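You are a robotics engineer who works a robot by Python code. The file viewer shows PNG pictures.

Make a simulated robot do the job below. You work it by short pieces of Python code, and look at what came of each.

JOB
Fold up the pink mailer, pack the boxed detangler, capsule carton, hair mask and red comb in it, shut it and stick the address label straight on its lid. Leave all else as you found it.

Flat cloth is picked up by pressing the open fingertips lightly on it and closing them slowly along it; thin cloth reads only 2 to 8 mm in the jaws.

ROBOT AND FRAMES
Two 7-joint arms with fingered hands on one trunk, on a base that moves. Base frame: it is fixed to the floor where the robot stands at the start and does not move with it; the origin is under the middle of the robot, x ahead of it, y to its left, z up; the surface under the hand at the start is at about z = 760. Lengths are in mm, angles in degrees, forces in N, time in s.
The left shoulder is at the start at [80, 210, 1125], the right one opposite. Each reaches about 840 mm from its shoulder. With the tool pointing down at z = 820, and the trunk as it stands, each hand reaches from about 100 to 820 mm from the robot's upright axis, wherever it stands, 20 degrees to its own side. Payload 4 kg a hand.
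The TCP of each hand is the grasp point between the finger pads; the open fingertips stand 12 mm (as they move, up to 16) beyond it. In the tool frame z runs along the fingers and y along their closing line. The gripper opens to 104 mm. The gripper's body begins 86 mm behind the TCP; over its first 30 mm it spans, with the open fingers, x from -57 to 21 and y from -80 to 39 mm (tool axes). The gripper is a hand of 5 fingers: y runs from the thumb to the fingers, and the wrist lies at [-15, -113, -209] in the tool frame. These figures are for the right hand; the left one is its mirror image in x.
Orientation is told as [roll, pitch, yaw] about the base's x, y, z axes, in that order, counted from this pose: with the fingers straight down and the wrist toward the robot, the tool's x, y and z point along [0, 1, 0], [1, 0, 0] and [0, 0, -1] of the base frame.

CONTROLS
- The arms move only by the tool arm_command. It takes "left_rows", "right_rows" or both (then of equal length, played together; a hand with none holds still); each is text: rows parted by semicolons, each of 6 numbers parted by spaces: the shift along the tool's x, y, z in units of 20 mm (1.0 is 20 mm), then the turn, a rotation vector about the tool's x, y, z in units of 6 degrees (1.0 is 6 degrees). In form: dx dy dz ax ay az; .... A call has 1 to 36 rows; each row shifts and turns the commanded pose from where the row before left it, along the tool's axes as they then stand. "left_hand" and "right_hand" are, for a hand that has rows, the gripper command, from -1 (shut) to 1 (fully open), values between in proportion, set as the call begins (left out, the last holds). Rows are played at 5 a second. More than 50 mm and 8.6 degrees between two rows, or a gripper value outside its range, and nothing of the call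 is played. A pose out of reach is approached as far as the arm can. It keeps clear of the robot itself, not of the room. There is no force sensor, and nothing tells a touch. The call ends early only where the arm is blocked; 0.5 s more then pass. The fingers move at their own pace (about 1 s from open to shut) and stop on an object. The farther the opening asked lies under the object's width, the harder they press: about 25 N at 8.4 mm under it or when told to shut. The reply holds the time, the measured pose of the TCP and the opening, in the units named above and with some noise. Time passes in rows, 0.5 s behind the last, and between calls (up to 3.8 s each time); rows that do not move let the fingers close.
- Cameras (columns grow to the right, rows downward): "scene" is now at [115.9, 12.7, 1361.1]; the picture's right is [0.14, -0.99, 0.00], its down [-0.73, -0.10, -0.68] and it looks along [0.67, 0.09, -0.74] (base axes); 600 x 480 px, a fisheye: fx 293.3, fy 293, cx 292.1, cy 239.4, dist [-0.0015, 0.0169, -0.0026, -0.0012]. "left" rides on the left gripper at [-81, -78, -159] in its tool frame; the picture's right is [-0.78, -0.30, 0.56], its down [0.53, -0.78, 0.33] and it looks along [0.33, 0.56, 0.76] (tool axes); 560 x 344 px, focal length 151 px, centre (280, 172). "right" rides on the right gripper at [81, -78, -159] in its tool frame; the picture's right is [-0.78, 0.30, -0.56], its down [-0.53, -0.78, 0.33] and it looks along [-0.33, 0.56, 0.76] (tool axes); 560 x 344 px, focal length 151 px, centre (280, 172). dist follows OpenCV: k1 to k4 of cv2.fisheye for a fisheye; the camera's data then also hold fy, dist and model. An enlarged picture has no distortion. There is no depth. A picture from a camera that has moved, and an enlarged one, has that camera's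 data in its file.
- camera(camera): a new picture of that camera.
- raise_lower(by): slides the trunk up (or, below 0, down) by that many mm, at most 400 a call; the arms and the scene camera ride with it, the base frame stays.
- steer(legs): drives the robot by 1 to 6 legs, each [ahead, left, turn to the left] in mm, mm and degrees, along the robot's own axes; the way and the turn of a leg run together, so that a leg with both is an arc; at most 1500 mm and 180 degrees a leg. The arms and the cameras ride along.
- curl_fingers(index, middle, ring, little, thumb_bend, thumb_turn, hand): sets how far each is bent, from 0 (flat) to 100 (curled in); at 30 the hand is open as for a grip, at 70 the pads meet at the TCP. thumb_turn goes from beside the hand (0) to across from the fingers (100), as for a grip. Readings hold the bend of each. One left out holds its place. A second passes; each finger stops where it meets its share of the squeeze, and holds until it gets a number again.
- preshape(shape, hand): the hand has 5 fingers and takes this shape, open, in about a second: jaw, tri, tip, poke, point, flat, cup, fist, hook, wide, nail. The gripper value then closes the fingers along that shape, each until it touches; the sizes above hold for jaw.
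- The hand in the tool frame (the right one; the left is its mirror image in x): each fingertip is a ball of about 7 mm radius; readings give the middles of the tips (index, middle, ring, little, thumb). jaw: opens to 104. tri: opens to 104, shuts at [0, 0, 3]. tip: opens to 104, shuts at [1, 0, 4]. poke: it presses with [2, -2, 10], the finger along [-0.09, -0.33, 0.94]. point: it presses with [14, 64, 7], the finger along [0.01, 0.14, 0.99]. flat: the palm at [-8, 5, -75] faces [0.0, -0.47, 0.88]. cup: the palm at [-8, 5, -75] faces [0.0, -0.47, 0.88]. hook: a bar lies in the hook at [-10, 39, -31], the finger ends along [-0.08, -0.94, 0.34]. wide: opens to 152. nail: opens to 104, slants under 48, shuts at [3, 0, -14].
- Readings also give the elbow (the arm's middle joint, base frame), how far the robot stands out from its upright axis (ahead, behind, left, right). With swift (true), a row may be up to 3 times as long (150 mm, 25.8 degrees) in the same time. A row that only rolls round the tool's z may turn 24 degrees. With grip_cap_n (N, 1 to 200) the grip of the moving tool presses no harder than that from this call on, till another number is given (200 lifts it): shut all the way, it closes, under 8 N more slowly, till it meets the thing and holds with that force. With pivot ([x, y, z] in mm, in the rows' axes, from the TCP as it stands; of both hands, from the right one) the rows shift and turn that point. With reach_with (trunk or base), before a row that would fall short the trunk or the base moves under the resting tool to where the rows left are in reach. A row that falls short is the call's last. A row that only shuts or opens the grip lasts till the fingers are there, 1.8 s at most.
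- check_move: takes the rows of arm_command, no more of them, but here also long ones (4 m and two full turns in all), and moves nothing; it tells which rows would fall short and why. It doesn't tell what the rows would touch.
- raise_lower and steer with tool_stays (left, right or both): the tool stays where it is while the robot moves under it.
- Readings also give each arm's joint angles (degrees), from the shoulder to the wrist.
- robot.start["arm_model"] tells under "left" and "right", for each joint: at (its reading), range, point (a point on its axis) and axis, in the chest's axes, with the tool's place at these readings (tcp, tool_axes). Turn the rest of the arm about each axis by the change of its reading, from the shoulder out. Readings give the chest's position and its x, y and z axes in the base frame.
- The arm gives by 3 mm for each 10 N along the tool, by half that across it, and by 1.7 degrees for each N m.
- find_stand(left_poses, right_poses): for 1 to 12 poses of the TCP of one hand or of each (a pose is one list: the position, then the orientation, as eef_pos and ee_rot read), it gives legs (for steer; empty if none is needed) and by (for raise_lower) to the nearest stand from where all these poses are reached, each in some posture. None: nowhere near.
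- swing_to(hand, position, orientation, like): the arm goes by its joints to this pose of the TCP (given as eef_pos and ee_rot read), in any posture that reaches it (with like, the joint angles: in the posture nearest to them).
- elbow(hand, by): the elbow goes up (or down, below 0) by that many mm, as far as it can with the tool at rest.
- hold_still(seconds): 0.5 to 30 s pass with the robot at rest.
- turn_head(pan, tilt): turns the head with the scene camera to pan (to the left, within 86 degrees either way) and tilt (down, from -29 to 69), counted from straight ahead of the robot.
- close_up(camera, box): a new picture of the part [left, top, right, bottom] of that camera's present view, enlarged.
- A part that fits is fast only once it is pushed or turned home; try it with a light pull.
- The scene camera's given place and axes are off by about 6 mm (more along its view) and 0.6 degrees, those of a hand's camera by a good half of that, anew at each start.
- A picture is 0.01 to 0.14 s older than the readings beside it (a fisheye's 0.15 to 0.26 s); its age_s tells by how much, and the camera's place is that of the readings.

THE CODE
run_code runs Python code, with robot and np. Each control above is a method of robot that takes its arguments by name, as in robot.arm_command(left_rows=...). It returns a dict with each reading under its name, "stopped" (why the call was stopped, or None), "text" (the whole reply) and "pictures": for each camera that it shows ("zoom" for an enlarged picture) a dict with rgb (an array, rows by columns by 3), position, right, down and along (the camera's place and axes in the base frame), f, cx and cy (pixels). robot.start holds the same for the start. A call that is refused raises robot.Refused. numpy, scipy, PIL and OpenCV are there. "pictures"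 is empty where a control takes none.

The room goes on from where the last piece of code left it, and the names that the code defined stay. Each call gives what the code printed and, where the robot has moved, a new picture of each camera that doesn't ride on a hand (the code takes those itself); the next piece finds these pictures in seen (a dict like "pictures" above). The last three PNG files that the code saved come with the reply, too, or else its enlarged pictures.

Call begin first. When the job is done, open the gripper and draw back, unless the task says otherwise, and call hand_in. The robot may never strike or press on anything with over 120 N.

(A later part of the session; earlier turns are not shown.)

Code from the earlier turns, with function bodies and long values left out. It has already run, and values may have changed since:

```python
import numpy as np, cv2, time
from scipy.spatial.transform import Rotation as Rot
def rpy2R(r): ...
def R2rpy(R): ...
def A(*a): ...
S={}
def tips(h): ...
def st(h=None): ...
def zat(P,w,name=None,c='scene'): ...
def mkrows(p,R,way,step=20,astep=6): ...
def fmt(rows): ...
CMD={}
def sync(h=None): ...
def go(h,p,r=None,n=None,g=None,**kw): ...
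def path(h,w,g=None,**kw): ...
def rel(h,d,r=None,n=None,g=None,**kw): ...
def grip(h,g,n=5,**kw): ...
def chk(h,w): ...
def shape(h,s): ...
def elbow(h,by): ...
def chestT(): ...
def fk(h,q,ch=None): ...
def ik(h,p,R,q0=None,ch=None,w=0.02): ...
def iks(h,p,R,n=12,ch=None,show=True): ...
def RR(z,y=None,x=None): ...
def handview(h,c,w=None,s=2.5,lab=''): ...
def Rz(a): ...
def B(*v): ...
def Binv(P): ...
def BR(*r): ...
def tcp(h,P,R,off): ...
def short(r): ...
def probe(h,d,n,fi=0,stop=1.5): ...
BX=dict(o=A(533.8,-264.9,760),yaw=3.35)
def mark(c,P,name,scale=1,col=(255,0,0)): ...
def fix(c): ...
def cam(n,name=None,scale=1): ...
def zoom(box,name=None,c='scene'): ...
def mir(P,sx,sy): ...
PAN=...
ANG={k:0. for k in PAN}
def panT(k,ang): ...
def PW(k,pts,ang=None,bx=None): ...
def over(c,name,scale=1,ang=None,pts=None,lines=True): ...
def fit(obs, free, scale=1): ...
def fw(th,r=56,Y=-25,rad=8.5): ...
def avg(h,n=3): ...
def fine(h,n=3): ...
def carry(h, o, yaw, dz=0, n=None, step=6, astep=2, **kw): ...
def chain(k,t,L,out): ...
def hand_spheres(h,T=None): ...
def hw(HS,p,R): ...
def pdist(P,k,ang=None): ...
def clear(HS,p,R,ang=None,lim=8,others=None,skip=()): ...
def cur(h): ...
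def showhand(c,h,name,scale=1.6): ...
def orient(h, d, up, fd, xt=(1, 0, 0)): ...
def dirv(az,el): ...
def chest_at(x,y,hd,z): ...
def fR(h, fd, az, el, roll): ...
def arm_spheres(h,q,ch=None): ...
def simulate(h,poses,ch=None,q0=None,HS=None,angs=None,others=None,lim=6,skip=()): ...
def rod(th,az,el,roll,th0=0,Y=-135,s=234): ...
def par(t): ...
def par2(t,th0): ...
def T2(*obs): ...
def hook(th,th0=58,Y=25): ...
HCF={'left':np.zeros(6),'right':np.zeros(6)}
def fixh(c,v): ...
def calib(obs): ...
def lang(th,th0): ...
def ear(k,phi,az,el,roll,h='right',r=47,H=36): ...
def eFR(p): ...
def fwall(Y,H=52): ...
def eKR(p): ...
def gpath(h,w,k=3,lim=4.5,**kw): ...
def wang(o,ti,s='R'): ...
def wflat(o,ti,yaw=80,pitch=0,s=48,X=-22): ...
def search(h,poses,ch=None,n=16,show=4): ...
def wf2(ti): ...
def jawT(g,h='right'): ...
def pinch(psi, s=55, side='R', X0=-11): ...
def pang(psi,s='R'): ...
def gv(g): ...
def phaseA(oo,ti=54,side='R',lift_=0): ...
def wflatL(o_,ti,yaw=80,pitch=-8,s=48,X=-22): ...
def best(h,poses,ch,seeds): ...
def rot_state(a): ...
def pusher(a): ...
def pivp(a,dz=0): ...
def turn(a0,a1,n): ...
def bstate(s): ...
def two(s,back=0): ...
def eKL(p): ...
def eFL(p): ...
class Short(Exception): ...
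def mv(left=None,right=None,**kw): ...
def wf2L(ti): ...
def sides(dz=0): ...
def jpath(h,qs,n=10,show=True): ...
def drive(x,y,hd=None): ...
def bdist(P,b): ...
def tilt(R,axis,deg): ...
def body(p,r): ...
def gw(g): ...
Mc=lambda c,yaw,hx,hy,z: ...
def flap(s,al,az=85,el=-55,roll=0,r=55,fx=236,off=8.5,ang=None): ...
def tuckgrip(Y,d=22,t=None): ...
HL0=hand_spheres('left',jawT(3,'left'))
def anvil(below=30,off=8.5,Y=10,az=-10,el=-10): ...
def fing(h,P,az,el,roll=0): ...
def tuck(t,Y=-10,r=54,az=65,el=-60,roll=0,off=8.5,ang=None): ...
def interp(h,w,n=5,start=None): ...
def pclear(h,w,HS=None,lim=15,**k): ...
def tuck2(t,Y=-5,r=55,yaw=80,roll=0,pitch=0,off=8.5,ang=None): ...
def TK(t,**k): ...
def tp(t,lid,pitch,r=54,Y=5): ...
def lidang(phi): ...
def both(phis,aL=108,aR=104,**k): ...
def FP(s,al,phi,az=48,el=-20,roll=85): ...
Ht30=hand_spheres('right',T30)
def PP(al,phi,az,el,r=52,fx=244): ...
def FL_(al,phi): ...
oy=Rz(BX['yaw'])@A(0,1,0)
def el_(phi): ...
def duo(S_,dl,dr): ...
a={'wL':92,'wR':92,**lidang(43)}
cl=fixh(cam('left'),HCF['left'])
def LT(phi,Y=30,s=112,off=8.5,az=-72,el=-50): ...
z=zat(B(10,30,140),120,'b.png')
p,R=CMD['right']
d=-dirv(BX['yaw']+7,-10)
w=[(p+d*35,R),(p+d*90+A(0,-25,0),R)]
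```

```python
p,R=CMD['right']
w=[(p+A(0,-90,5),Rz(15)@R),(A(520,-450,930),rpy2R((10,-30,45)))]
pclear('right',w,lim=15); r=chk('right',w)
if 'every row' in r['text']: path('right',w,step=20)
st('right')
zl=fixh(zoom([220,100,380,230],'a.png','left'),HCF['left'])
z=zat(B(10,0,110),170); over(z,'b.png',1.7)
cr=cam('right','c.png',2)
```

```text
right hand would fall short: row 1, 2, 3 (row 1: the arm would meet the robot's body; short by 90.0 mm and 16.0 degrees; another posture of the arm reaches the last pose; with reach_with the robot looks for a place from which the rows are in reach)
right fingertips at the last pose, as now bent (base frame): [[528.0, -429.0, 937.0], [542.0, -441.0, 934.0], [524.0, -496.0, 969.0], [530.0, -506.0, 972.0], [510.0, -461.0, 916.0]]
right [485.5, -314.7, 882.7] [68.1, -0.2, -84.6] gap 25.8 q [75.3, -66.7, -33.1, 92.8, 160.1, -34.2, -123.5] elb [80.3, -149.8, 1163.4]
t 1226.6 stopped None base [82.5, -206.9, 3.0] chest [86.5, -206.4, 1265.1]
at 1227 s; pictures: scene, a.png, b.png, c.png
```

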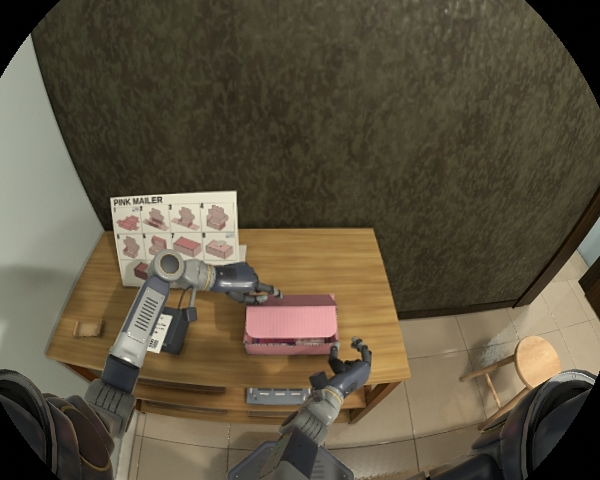

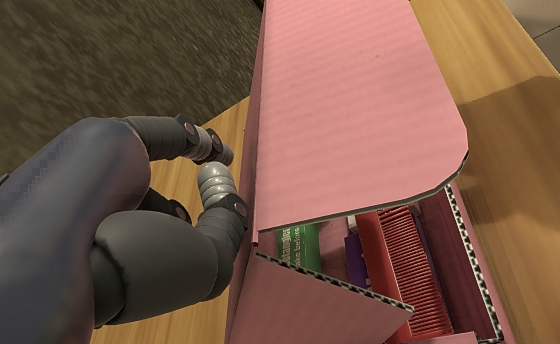

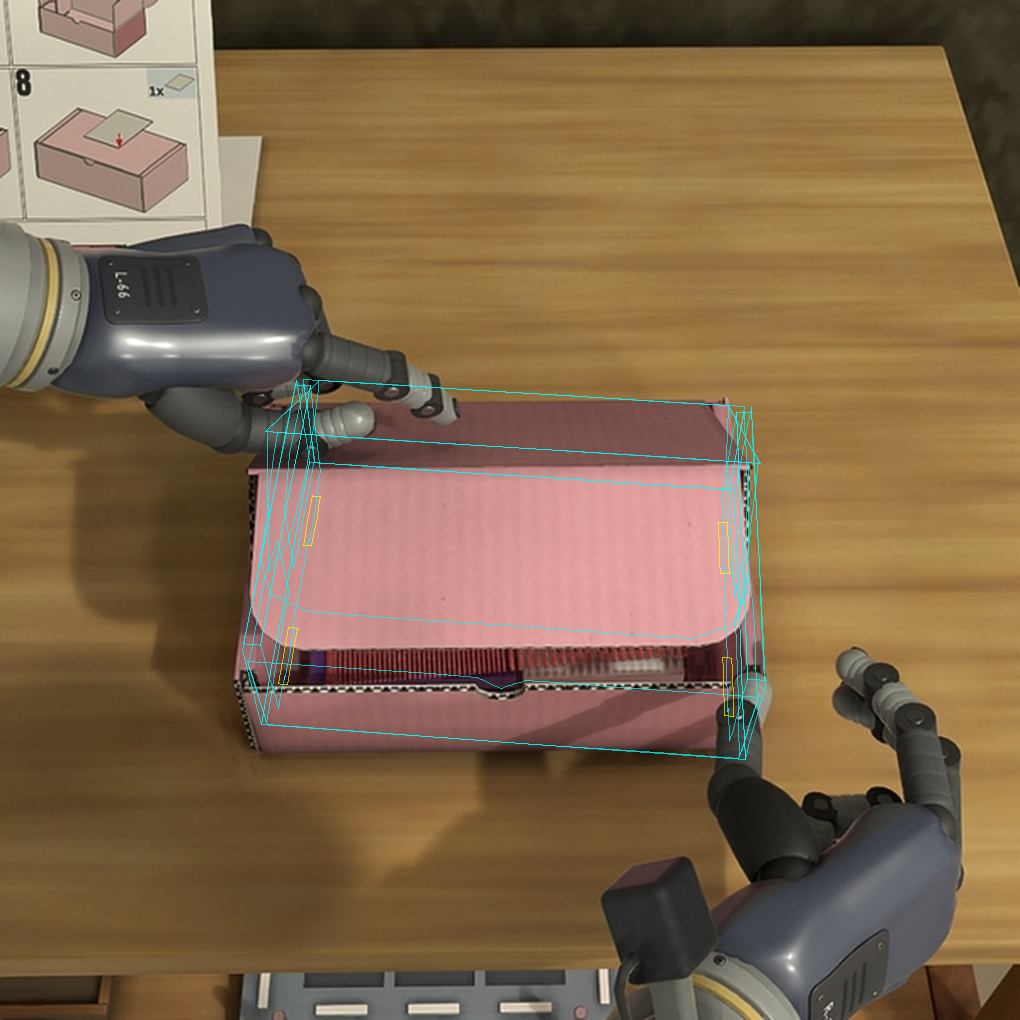

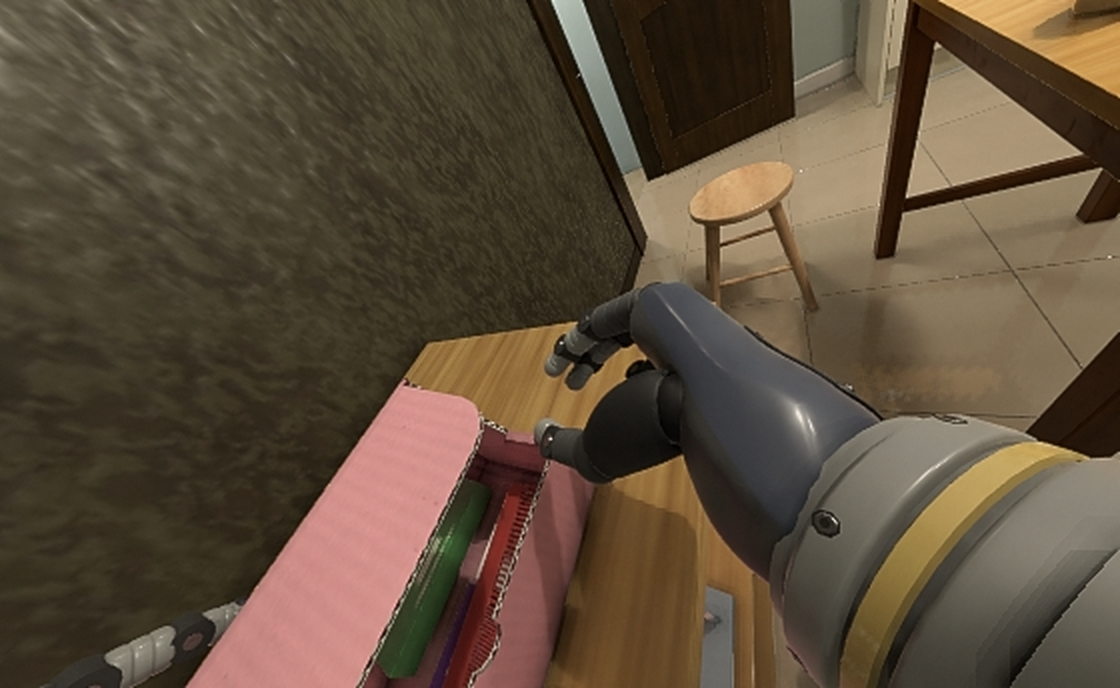

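```python
obs=[(z,'F',(-150,113.5),(244,686)),(z,'base',(-73,113.5),(259,751)),(z,'F',(-150,0),(501,685)),(z,'lid',(288,105),(249,471)),(z,'lid',(288,-105),(751,466)),(z,'T',(360,0),(500,648)),(z,'K',(149,-113.5),(727,400)),
(zl,'wL',(257,173),(413,309),1),(zl,'lid',(288,105),(255,240),1)]
fit(obs,['x','y','yaw','lid','T','wL'],1.7)
elbow('right',-200); sync('right')
```

```text
{'x': 581.8, 'y': -184.0, 'yaw': 3.0, 'lid': 47.8, 'T': 59.2, 'wL': 90.2} res [1.6 2.3 1.9 1.4 1.5 0.8 2.  3.  3.3]
  >> right hand out of reach, approached as far as the arm can: row 1
right [485.8, -314.7, 882.6] [68.1, -0.2, -84.6] gap 25.8 q [75.4, -66.7, -33.1, 92.8, 160.1, -34.2, -123.5] elb [80.3, -149.8, 1163.4]
t 1227.0 stopped None base [82.5, -206.9, 3.0] chest [86.6, -206.4, 1265.1]
at 1227 s; pictures: scene
```

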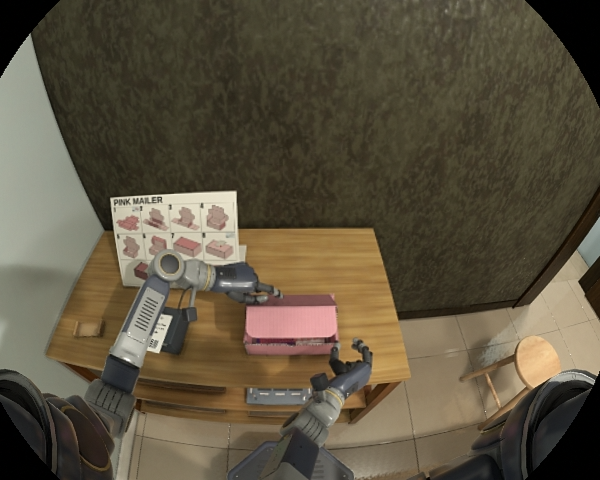

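```python
p,R=CMD['right']; wri=p+R@A(-15,-113,-209); print(wri.round())
HS=hand_spheres('right'); oth=cur('left')
def about_wrist(yaw,d,pitch=0):
    Q=Rz(yaw)@tilt(R,(0,1,0),pitch); return wri+A(d)-Q@A(-15,-113,-209),Q
for yaw,d in [(0,(0,0,60)),(0,(30,0,100)),(-25,(0,0,0)),(-25,(30,0,30)),(-30,(60,-20,40)),(-30,(80,-60,60)),(0,(40,-60,40)),(0,(60,-80,0))]:
    w=[about_wrist(yaw,d)]
    rows,_,_=mkrows(*CMD['right'],w,200,60); t=robot.check_move(right_rows=fmt(rows))['text'].split('\n')[0]
    cl_=[c for pp_,RR_ in interp('right',w) for c in clear(HS,pp_,RR_,None,8,others=oth)]
    print(yaw,d,w[0][0].round(),t[:110],cl_[:3])
```

```text
[ 277. -221.  946.]
0 (0, 0, 60) [ 486. -315.  943.] right hand would fall short: row 1 (row 1: the arm would meet the robot's body; short by 61.0 mm and 0.0 degre ['T-thumbT 7']
0 (30, 0, 100) [ 516. -315.  983.] right hand would fall short: row 1 (row 1: the arm would meet the robot's body; short by 105.0 mm and 0.0 degr ['T-thumbT 2']
-25 (0, 0, 0) [ 426. -394.  883.] right hand would fall short: row 1 (row 1: joint 2, 5 at its end (1 is at the shoulder); short by 88.0 mm and  []
-25 (30, 0, 30) [ 456. -394.  913.] right hand would fall short: row 1 (row 1: joint 2, 5 at its end (1 is at the shoulder); short by 80.0 mm and  []
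-30 (60, -20, 40) [ 471. -427.  923.] right hand would fall short: row 1 (row 1: joint 2, 5 at its end (1 is at the shoulder); short by 110.0 mm and []
-30 (80, -60, 60) [ 491. -467.  943.] right hand would fall short: row 1 (row 1: joint 2, 5 at its end (1 is at the shoulder); short by 143.0 mm and []
0 (40, -60, 40) [ 526. -375.  923.] every row is in reach []
0 (60, -80, 0) [ 546. -395.  883.] every row is in reach []
at 1227 s; pictures: scene
```

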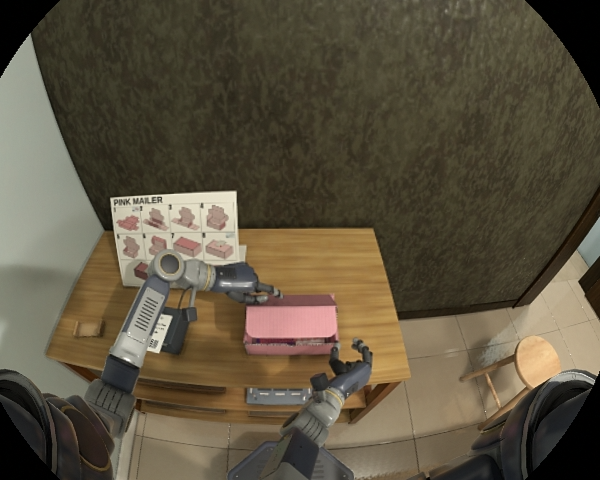

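```python
w=[about_wrist(0,(60,-80,0)),about_wrist(0,(120,-190,20))]
pclear('right',w,lim=15); r=chk('right',w)
if 'every row' in r['text']:
    path('right',w,step=15); st('right'); elbow('right',-200); sync('right')
```

```text
every row is in reach
right fingertips at the last pose, as now bent (base frame): [[616.0, -523.0, 908.0], [610.0, -524.0, 892.0], [546.0, -503.0, 899.0], [536.0, -503.0, 891.0], [608.0, -483.0, 900.0]]
right [607.7, -504.6, 900.9] [68.0, -0.1, -84.6] err [ 1.9  0.1 -1.7] aerr [ 0.1  0.1 -0. ] gap 25.8
right [607.7, -504.6, 900.9] [68.0, -0.1, -84.6] gap 25.8 q [90.1, -32.1, -52.7, 96.0, 140.5, 4.0, -89.5] elb [149.4, -244.6, 1015.3]
t 1230.7 stopped None base [82.5, -206.9, 3.0] chest [88.6, -206.2, 1264.4]
  >> right hand out of reach, approached as far as the arm can: row 1
right [607.5, -505.5, 902.3] [68.1, 0.0, -84.8] gap 25.8 q [52.5, -16.1, -37.4, 96.0, 108.2, 23.7, -37.0] elb [103.8, -344.3, 983.2]
t 1232.4 stopped None base [82.5, -206.9, 3.0] chest [87.0, -206.9, 1266.0]
at 1232 s; pictures: scene
```

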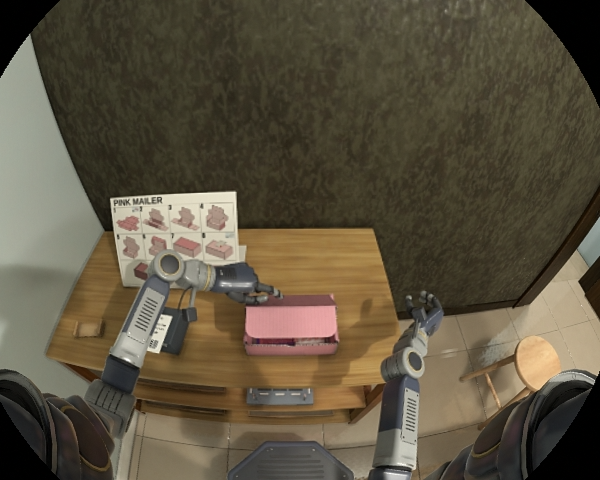

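```python
from scipy.optimize import brentq
GAP=62;TJ=jawT(GAP);Hc=hand_spheres('right',TJ);print(TJ.round(1))
def corner(phi,t,d=38,Y=0,dt=0,df=0):
    a={**lidang(phi),'T':t}
    th=PW('T',[(288+d,Y,-9.5-dt)],a)[0];L=np.hypot(TJ[0,1]-TJ[4,1],TJ[0,2]-TJ[4,2])
    f=lambda s:PW('lid',[(288-s,Y,-8.5-df)],a)[0]
    s=brentq(lambda s:np.linalg.norm(f(s)-th)-L,0,120);u=(f(s)-th)/L
    xx=Rz(BX['yaw'])@A(0,1,0);zz=np.cross(xx,u);R=np.c_[xx,u,zz]
    R=R@Rot.from_rotvec([-np.arctan2(TJ[0,2]-TJ[4,2],TJ[0,1]-TJ[4,1]),0,0]).as_matrix()
    return th-R@TJ[4],R,s
sq=[(46,60),(49,68),(52,78),(54,88),(56,96),(58,101),(62,102),(68,100)]
for x in sq:
    p,R,s=corner(*x);a={**lidang(x[0]),'T':x[1]}
    print(x,Binv(p[None])[0].round(),R2rpy(R).round(),round(s),'tip',Binv(PW('T',[(360,0)],a))[0].round(),clear(Hc,p,R,a,5))
pb,Rb=B(92,15,48),BR(0,0,-85)
print(clear(HL0,pb,Rb,lidang(58),12))
for x in (sq[0],sq[-1]): print(clear(Hc,*corner(*x)[:2],lidang(x[0]),30,others=hw(HL0,pb,Rb),skip=tuple(PAN)),clear(Hc,*corner(*x)[:2],lidang(x[0]),30,others=cur('left'),skip=tuple(PAN)))
simulate('left',[(pb+A(0,0,100),Rb),(pb,Rb)],q0=A(S['left_joint angles']))
simulate('right',[corner(*x)[:2] for x in sq[::3]],q0=A(S['right_joint angles']))
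```

```text
[[  6.   38.    6.3]
 [-11.   38.    6.9]
 [-27.6  39.    2.9]
 [-42.6  38.  -13.3]
 [  0.  -39.    3.8]]
(46, 60) [-25.  -0. 167.] [ 0. 14.  3.] 41 tip [-94.  -0. 154.] ['lid-midT -0', 'lid-idxT 0', 'lid-ringT 4', 'T-thumbT 0']
(49, 68) [-29.   0. 158.] [0. 8. 3.] 43 tip [-94.  -0. 136.] ['lid-midT 0', 'lid-idxT 0', 'lid-ringT 4', 'T-thumbT 0']
(52, 78) [-31.   0. 149.] [0. 2. 3.] 46 tip [-90.  -0. 117.] ['lid-midT 0', 'lid-idxT 1', 'lid-ringT 4', 'T-thumbT 0']
(54, 88) [-30.  -0. 141.] [ 0. -3.  3.] 51 tip [-82.   0. 102.] ['lid-midT 0', 'lid-idxT 0', 'lid-ringT 4', 'T-thumbT 1']
(56, 96) [-28.   0. 134.] [-0. -6.  3.] 55 tip [-74.   0.  92.] ['lid-midT 0', 'lid-idxT 0', 'lid-ringT 4', 'T-thumbT 0']
(58, 101) [-27.  -0. 128.] [ 0. -8.  3.] 58 tip [-69.   0.  84.] ['lid-midT 0', 'lid-idxT 0', 'lid-ringT 4', 'T-thumbT 1']
(62, 102) [-30.   0. 121.] [ -0. -12.   3.] 59 tip [-68.  -0.  74.] ['lid-midT 0', 'lid-idxT 0', 'lid-ringT 4', 'T-thumbT 0']
(68, 100) [-35.  -0. 110.] [  0. -18.   3.] 58 tip [-69.   0.  59.] ['lid-midT 0', 'lid-idxT 0', 'lid-ringT 4', 'T-thumbT 1']
['K-idx0 3', 'K-thumb1 4', 'lid-idx0 3', 'lid-thumb1 5']
[] ['hand-idx1 4', 'hand-mid1 22']
[] ['hand-idx0 9', 'hand-mid0 20']
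0 e0 mg41 [9, 60, -54, 43, 78, -72, -66] elb [ 398.   74. 1106.] wr [ 672.  -50. 1117.]  []
1 e0 mg22 [1, 56, -51, 24, 81, -63, -82] elb [ 394.   40. 1090.] wr [ 672.  -50. 1017.]  []
0 e22 mg2 [105, -40, -120, 92, 137, 84, -170] elb [ 197. -228. 1031.] wr [ 471. -190. 1149.]  []
1 e0 mg8 [96, -26, -117, 97, 145, 70, -164] elb [ 163. -289.  993.] wr [ 430. -207. 1104.]  []
2 e0 mg21 [86, -14, -117, 98, 143, 60, -148] elb [ 150. -353.  973.] wr [ 398. -209. 1062.]  []
at 1232 s; pictures: none, as the robot has not moved
```

```python
shape('right','jaw'); grip('right',gv(GAP),n=3)
q1,e=ik('right',A(560,-440,980),rpy2R((0,-5,10)),A(20,25,-10,100,20,-90,-10)); print(q1.round(),e)
qm=(A(S['right_joint angles'])+q1)/2; 
wj=jpath('right',[q1],n=10)
r=chk('right',wj)
```

```text
right [607.4, -505.0, 902.0] [68.1, -0.1, -84.6] err [-0.1  0.5 -0.3] aerr [-0.1 -0.   0.2] gap 62.7
[ 24.  14.  -8. 117.  17. -90. -16.] 0.0035501519544346555
[ 631. -489.  960.] [ 73. -11. -75.] elb [ 109. -360.  978.] []
[ 647. -459. 1004.] [ 74. -23. -64.] elb [ 118. -372.  974.] []
[ 653. -425. 1031.] [ 69. -32. -51.] elb [ 127. -384.  971.] []
[ 651. -393. 1042.] [ 60. -39. -35.] elb [ 138. -395.  968.] []
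[ 643. -370. 1038.] [ 46. -41. -18.] elb [ 150. -405.  966.] []
[ 633. -361. 1025.] [ 32. -39.  -3.] elb [ 163. -413.  965.] []
[ 619. -365. 1008.] [ 20. -32.   7.] elb [ 177. -421.  965.] []
[ 603. -383.  993.] [ 11. -23.  13.] elb [ 191. -427.  966.] []
[ 584. -409.  983.] [  5. -14.  13.] elb [ 206. -431.  967.] []
[ 560. -440.  980.] [ 0. -5. 10.] elb [ 222. -434.  970.] []
every row is in reach
right fingertips at the last pose, as now bent (base frame): [[596.0, -426.0, 978.0], [599.0, -443.0, 978.0], [603.0, -459.0, 981.0], [606.0, -474.0, 995.0], [521.0, -445.0, 972.0]]
at 1235 s; pictures: scene
```

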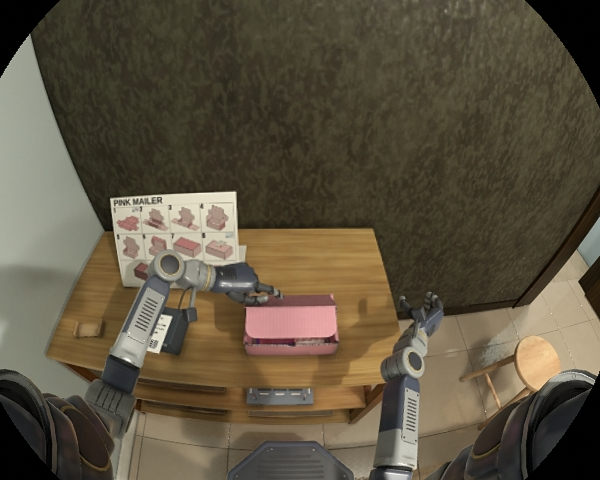

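```python
path('right',wj,step=30,astep=7); st('right')
YC=-15
pc,Rc_,_=corner(49,68,Y=YC); Rs=corner(52,78,Y=YC)[1]
th=pc+Rc_@TJ[4]; ps=pc+A(0,0,38)
w=[(ps+A(0,-40,15),Rs),(ps,Rs)]
pclear('right',w,others=cur('left'),lim=15); r=chk('right',w+[corner(*x,Y=YC)[:2] for x in sq[1:]])
if 'every row' in r['text']:
    path('right',w,step=20); fine('right'); st()
    cr=cam('right'); over(cr,'a.png',2)
    cl=fixh(cam('left'),HCF['left']); over(cl,'b.png',2)
```

```text
right [559.5, -440.2, 979.7] [-0.1, -5.1, 10.0] err [-0.5 -0.2 -0.3] aerr [-0.1 -0.1 -0. ] gap 62.7
right [559.5, -440.2, 979.7] [-0.1, -5.1, 10.0] gap 62.7 q [46.3, 15.0, -32.5, 117.6, 20.4, -88.7, -11.5] elb [212.9, -461.1, 969.4]
t 1240.8 stopped None base [82.5, -206.9, 3.0] chest [87.5, -206.8, 1265.5]
every row is in reach
right fingertips at the last pose, as now bent (base frame): [[583.0, -192.0, 877.0], [584.0, -208.0, 877.0], [585.0, -225.0, 880.0], [584.0, -241.0, 893.0], [510.0, -202.0, 854.0]]
right [551.6, -199.0, 955.5] [-0.1, 1.3, 3.4] err [-2.1  1.5 -0.9] aerr [-0.1 -0.3  0.4] gap 62.7
right [551.8, -200.5, 956.5] [-0.1, 1.9, 3.1] err [-1.9 -0.   0.1] aerr [-0.1  0.3  0.1] gap 62.7
left [586.3, -97.4, 904.1] [2.1, -17.9, -72.1] gap 96.0 q [42.2, 32.6, -55.4, 79.5, 75.1, -71.6, -67.5] elb [248.5, 126.4, 1008.2]
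right [551.8, -200.5, 956.5] [-0.1, 1.9, 3.1] gap 62.7 q [3.9, 29.7, -46.6, 102.8, -2.5, -97.5, 42.9] elb [311.4, -430.5, 998.2]
t 1246.0 stopped None base [82.5, -206.9, 3.0] chest [87.0, -206.0, 1267.1]
at 1246 s; pictures: scene, a.png, b.png
```

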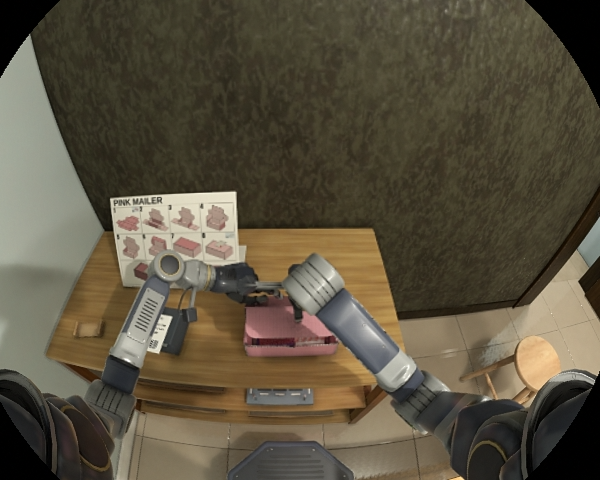

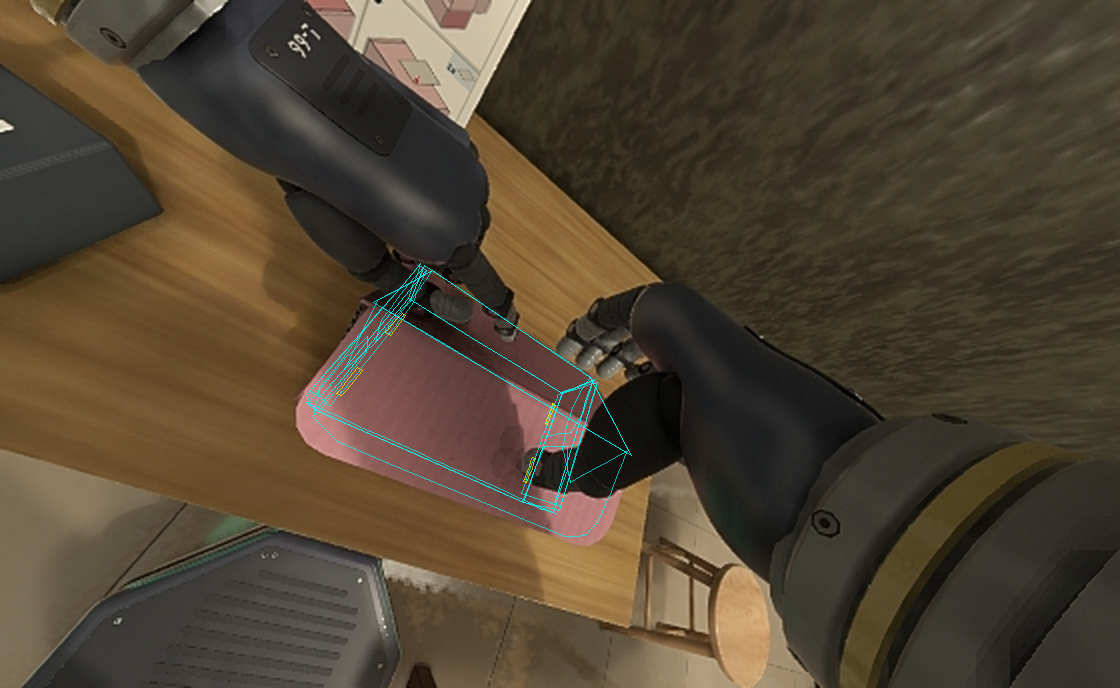

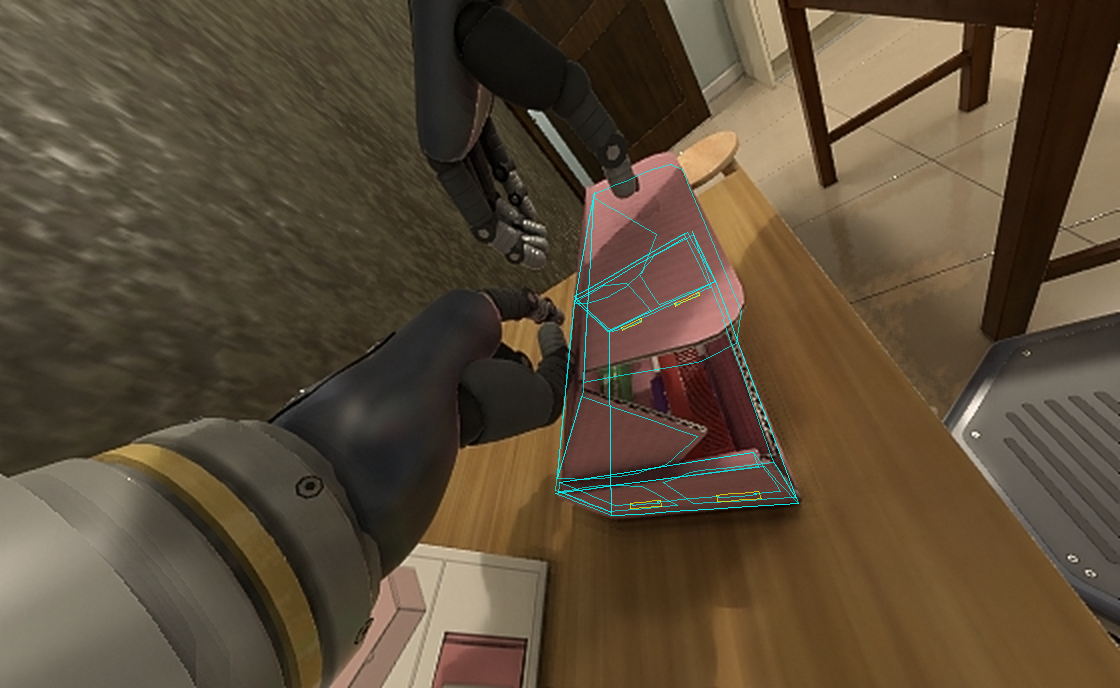

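```python
go('right',*corner(50,72,Y=YC)[:2],step=6,astep=3)
a={**lidang(50),'T':72}
cl=fixh(cam('left'),HCF['left']); over(cl,'a.png',2,ang=a)
rel('left',(25,25,45),step=12)
rel('left',(30,40,10),step=20)
cl=fixh(cam('left'),HCF['left']); over(cl,'b.png',2,ang=a)
z=zat(B(0,0,110),170); over(z,'c.png',1.5,ang=a)
```

```text
right [553.3, -201.3, 918.2] [0.2, 5.7, 2.7] err [ 0.3 -0.8  3.3] aerr [ 0.2  0.3 -0.3] gap 63.9
left [610.3, -73.8, 949.1] [2.2, -17.9, -72.4] err [-0.6 -1.4 -1.2] aerr [-0.3  0.  -0.3] gap 96.0
left [641.5, -31.5, 959.7] [2.1, -17.9, -72.2] err [ 0.6  0.9 -0.6] aerr [-0.4  0.1 -0.1] gap 96.0
at 1250 s; pictures: scene, a.png, b.png, c.png
```

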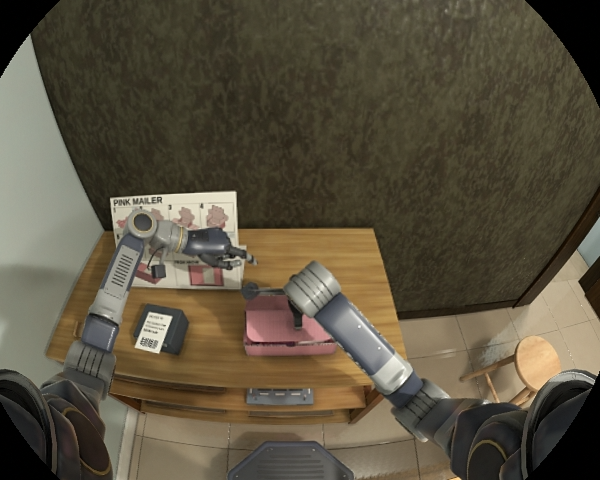

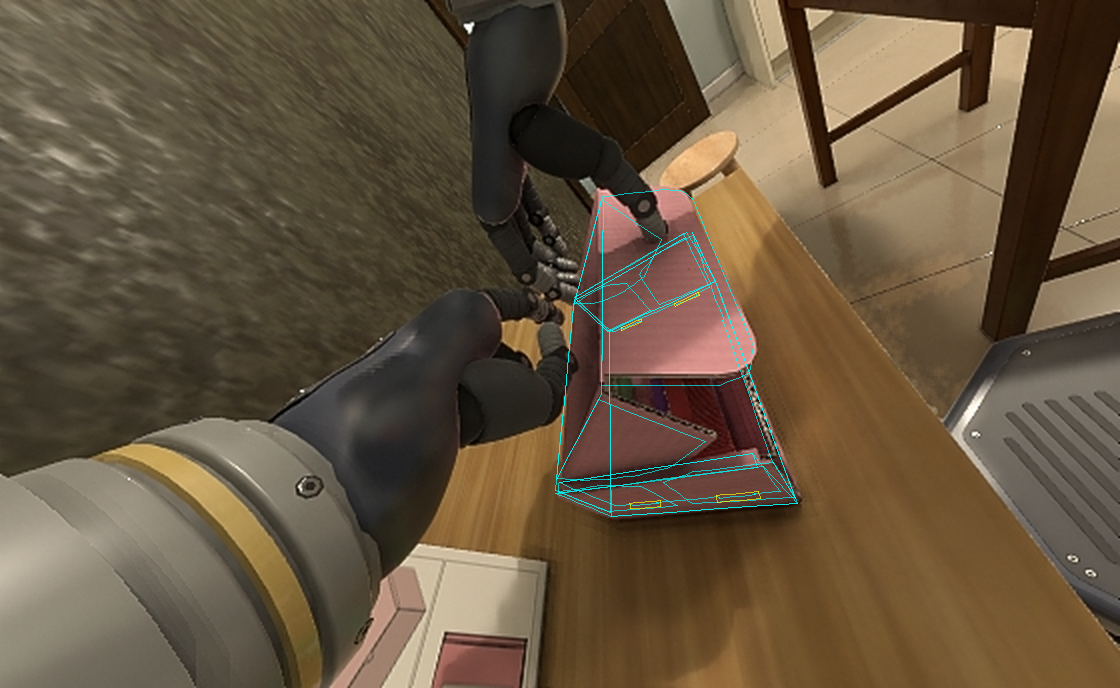

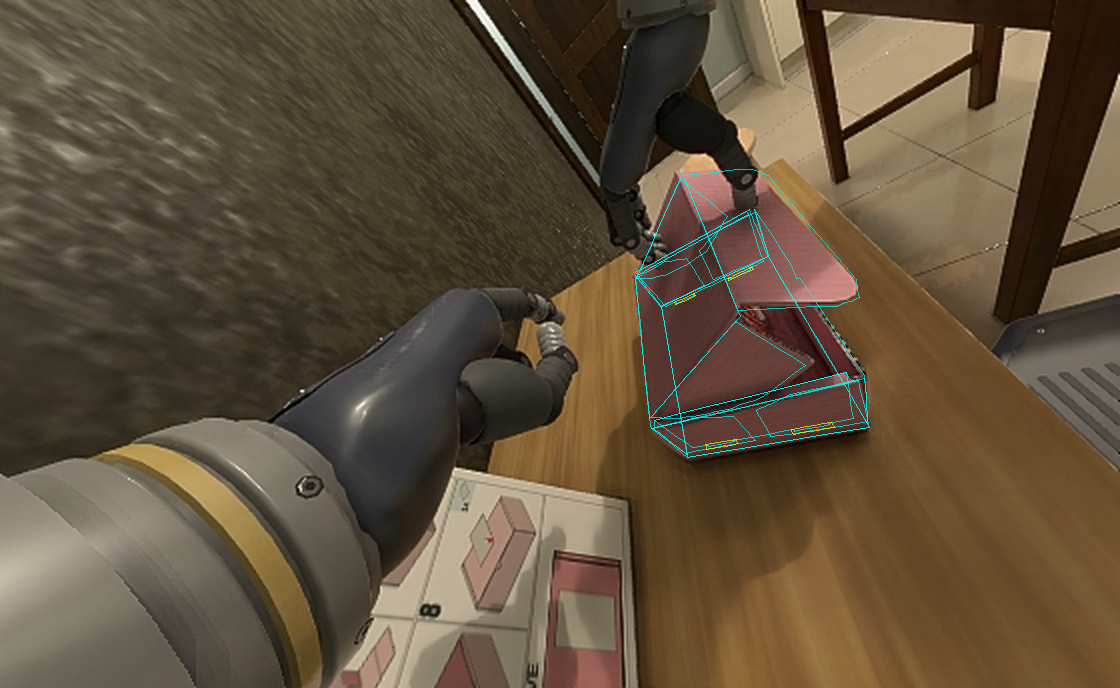

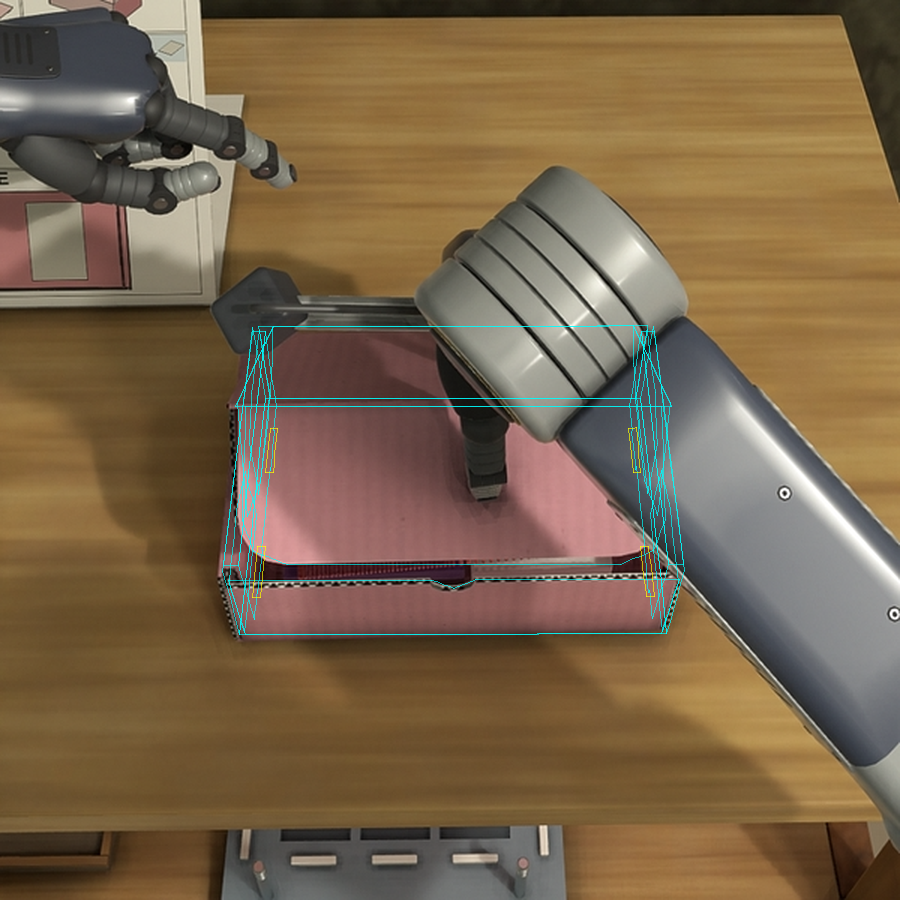

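```python
ANG.update(lidang(49));ANG['T']=69;BX['o'][1]+=1.5
shape('left','jaw'); grip('left',gv(3),n=6,grip_cap_n=15); HSl=hand_spheres('left')
Rb=tilt(BR(0,0,-85),oy,6); pb=B(89.5,-5,64)
print(clear(HSl,pb,Rb,None,12,others=cur('right')))
w=[(pb+A(18,20,110),Rb),(pb+A(12,0,30),Rb),(pb+A(8,0,0),Rb)]
pclear('left',w,others=cur('right'),lim=10); r=chk('left',w)
if 'every row' in r['text']:
    path('left',w[:2],step=20); fine('left'); path('left',w[2:],step=10); go('left',pb,Rb,step=3); st('left')
    cl=fixh(cam('left'),HCF['left']); over(cl,'a.png',2)
    zl=fixh(zoom([240,130,400,260],'b.png','left'),HCF['left'])
```

```text
left [641.3, -31.8, 959.7] [2.1, -17.8, -72.2] err [ 0.4  0.6 -0.6] aerr [-0.3  0.1 -0.1] gap 2.3
['K-idxT 1', 'K-thumb1 4', 'lid-idx1 3', 'lid-thumb1 4']
  left 13 [ 680. -183.  830.] ['K-idxT 10']
  left 14 [ 679. -183.  824.] ['K-idxT 9']
every row is in reach
left fingertips at the last pose, as now bent (base frame): [[674.0, -191.0, 819.0], [691.0, -189.0, 817.0], [707.0, -187.0, 820.0], [725.0, -187.0, 830.0], [678.0, -173.0, 820.0]]
left [684.3, -182.3, 852.7] [-5.9, 1.0, -82.1] err [ 0.9  0.6 -1.3] aerr [-0. -0. -0.] gap 2.3
left [680.9, -182.6, 853.4] [-5.9, 1.0, -82.1] err [-2.5  0.3 -0.6] aerr [-0. -0. -0.] gap 2.3
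left [679.3, -183.9, 822.2] [-5.9, 1.0, -82.1] err [-0.1 -1.  -1.8] aerr [-0. -0. -0.] gap 2.3
left [670.0, -181.7, 823.6] [-5.8, 1.0, -82.1] err [-1.4  1.2 -0.4] aerr [-0.  -0.1 -0. ] gap 2.3
left [670.0, -181.7, 823.6] [-5.8, 1.0, -82.1] gap 2.3 q [-3.0, 60.8, -52.5, 18.8, 84.5, -67.1, -78.1] elb [408.5, 23.1, 1105.9]
t 1264.2 stopped None base [82.5, -206.9, 3.0] chest [89.3, -206.6, 1265.5]
at 1264 s; pictures: scene, a.png, b.png
```

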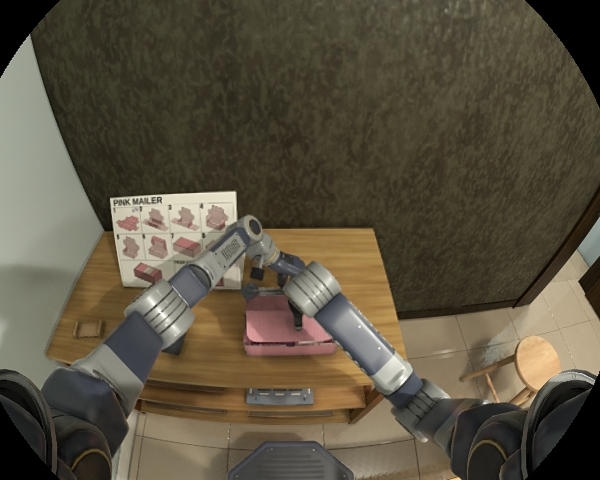

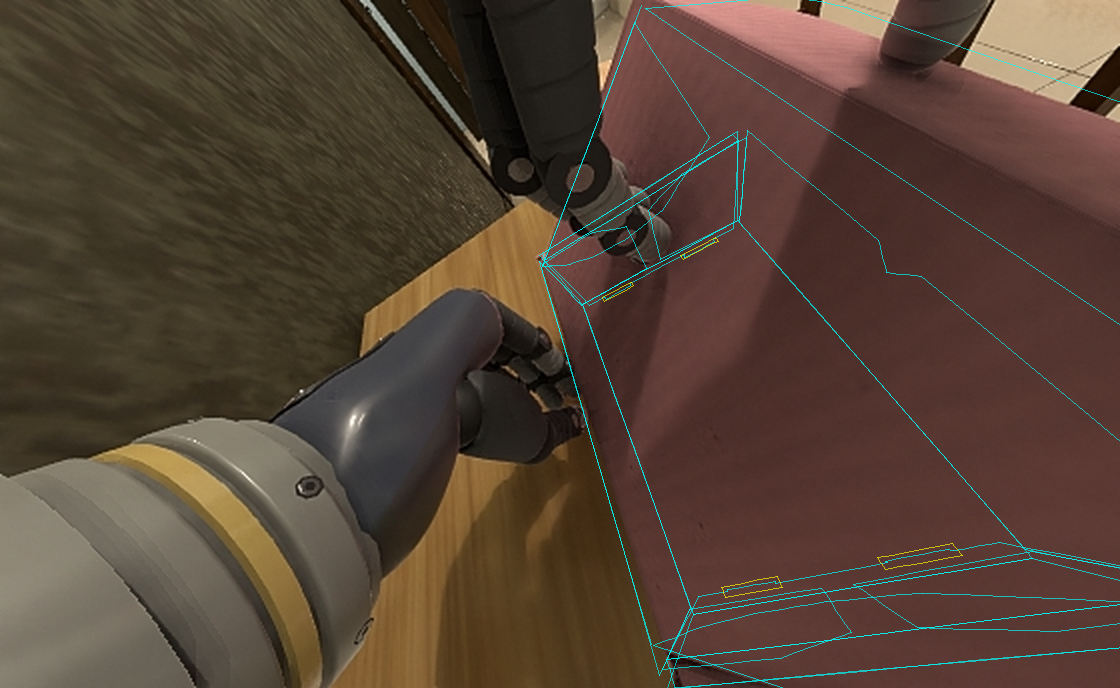

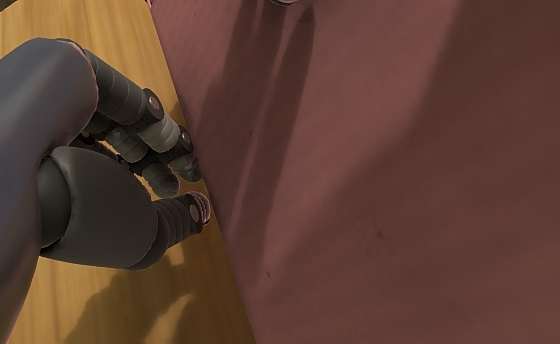

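```python
def CG(*xs,dz=-2): return [(corner(*x,Y=YC)[0]+A(0,0,dz),corner(*x,Y=YC)[1],2) for x in xs]
path('right',CG((51,78),(52,85),(53,92),(54,98),(55,102)))
a={**lidang(55),'T':102}
z=zat(B(-40,0,100),130); over(z,'a.png',1.5,ang=a)
cr=cam('right'); over(cr,'b.png',2,ang=a)
zr=zoom([130,150,370,340],'c.png','right')
```

```text
right [557.5, -199.1, 893.6] [0.0, -4.6, 2.8] err [-1.1 -0.4  2.4] aerr [-0.   0.4 -0.2] gap 62.0
at 1267 s; pictures: scene, a.png, b.png, c.png
```

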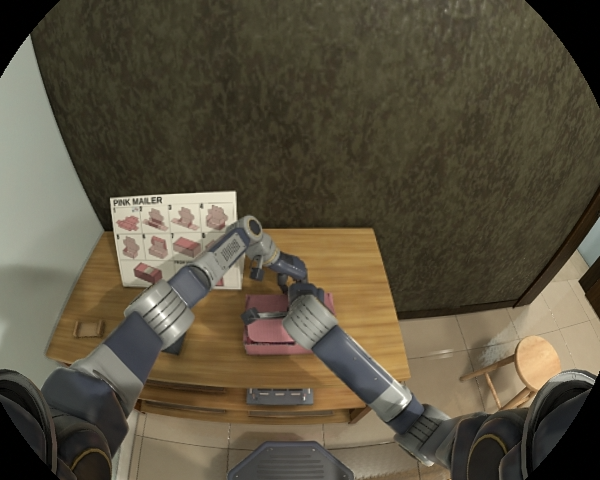

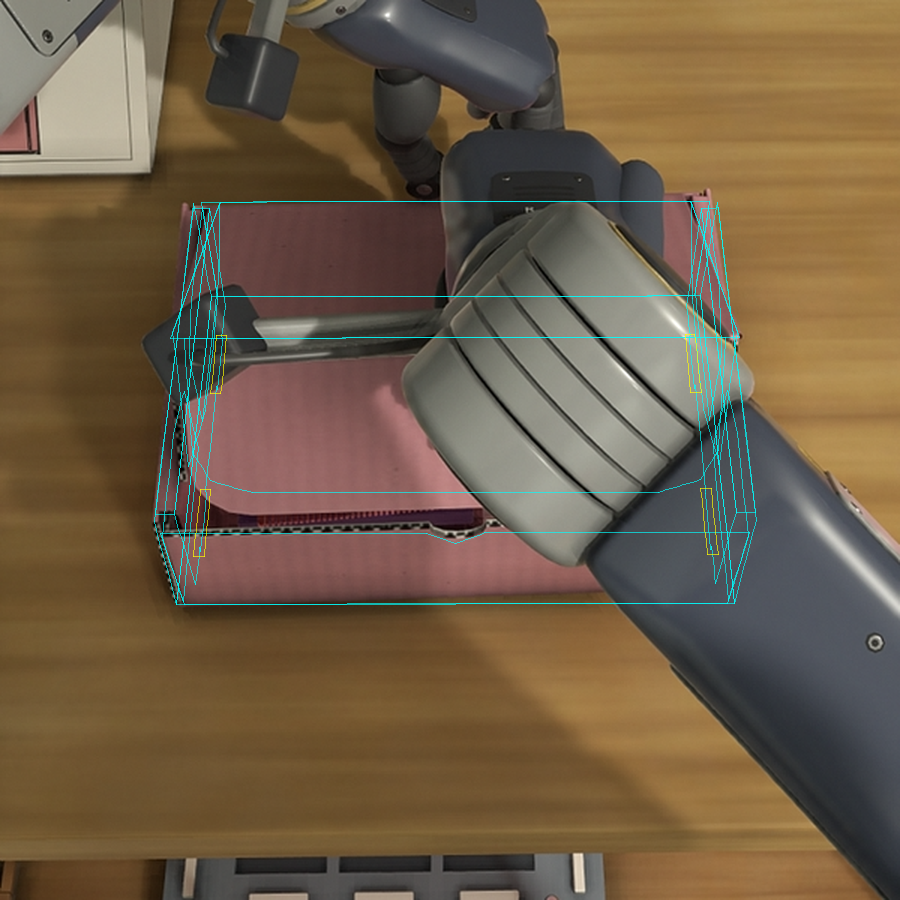

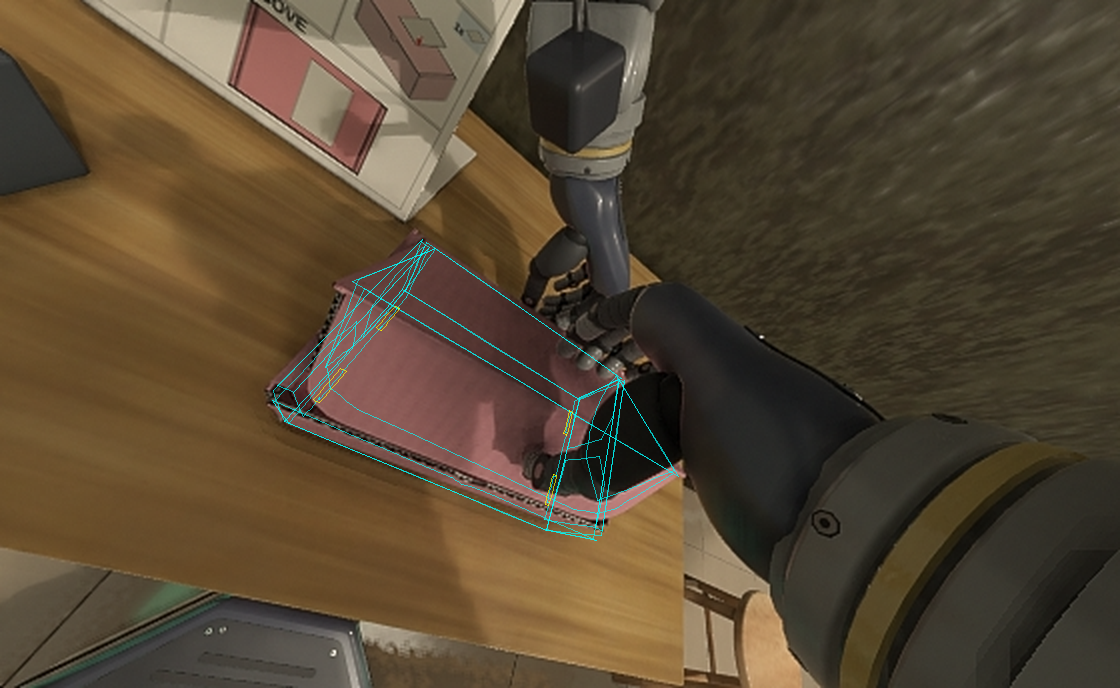

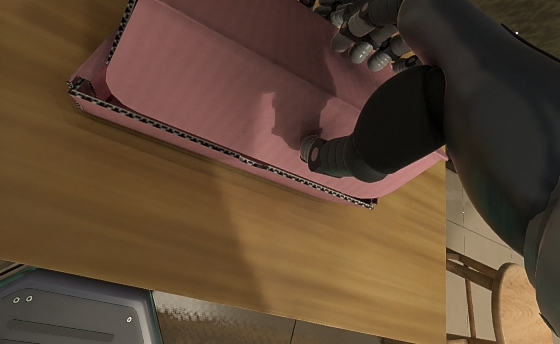

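```python
path('right',CG((55,106),(55,109)))
z=zat(B(-70,50,85),70,'a.png')
zr=zoom([120,150,330,290],'c.png','right')
```

```text
right [562.8, -198.7, 890.4] [0.1, -4.5, 2.9] err [ 0.2 -0.2  2. ] aerr [ 0.1  0.4 -0.1] gap 63.2
at 1268 s; pictures: scene, a.png, c.png
```

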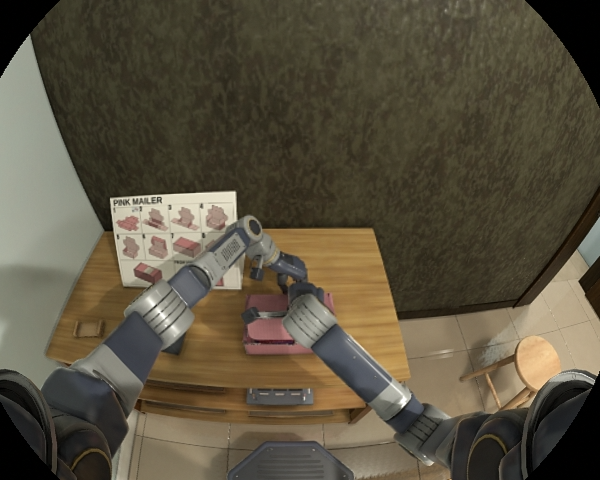

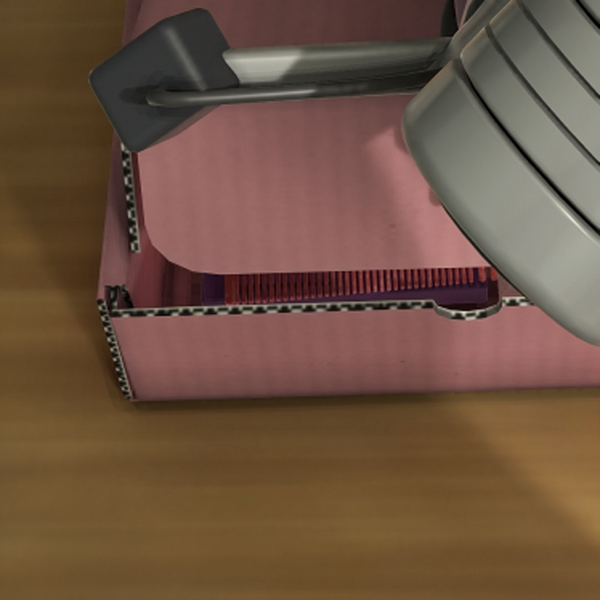

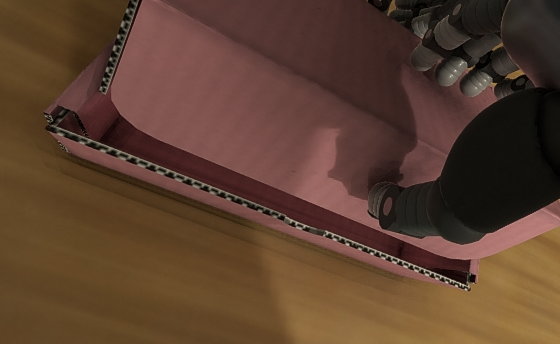

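```python
path('right',CG((58,107),(61,105),(64,103),(67,101),(70,99)))
a={**lidang(70),'T':97}
z=zat(B(-40,0,90),130); over(z,'a.png',1.5,ang=a)
zr=zoom([120,150,370,320],'c.png','right'); print(Binv(tips('right')).round())
```

```text
right [548.0, -200.5, 866.0] [-0.1, -19.4, 3.0] err [ 2.2 -1.1  1.6] aerr [-0.1  0.5  0. ] gap 62.4
[[  2. -10. 115.]
 [  3. -28. 115.]
 [  3. -44. 118.]
 [  0. -59. 131.]
 [-70. -16.  90.]]
at 1270 s; pictures: scene, a.png, c.png
```

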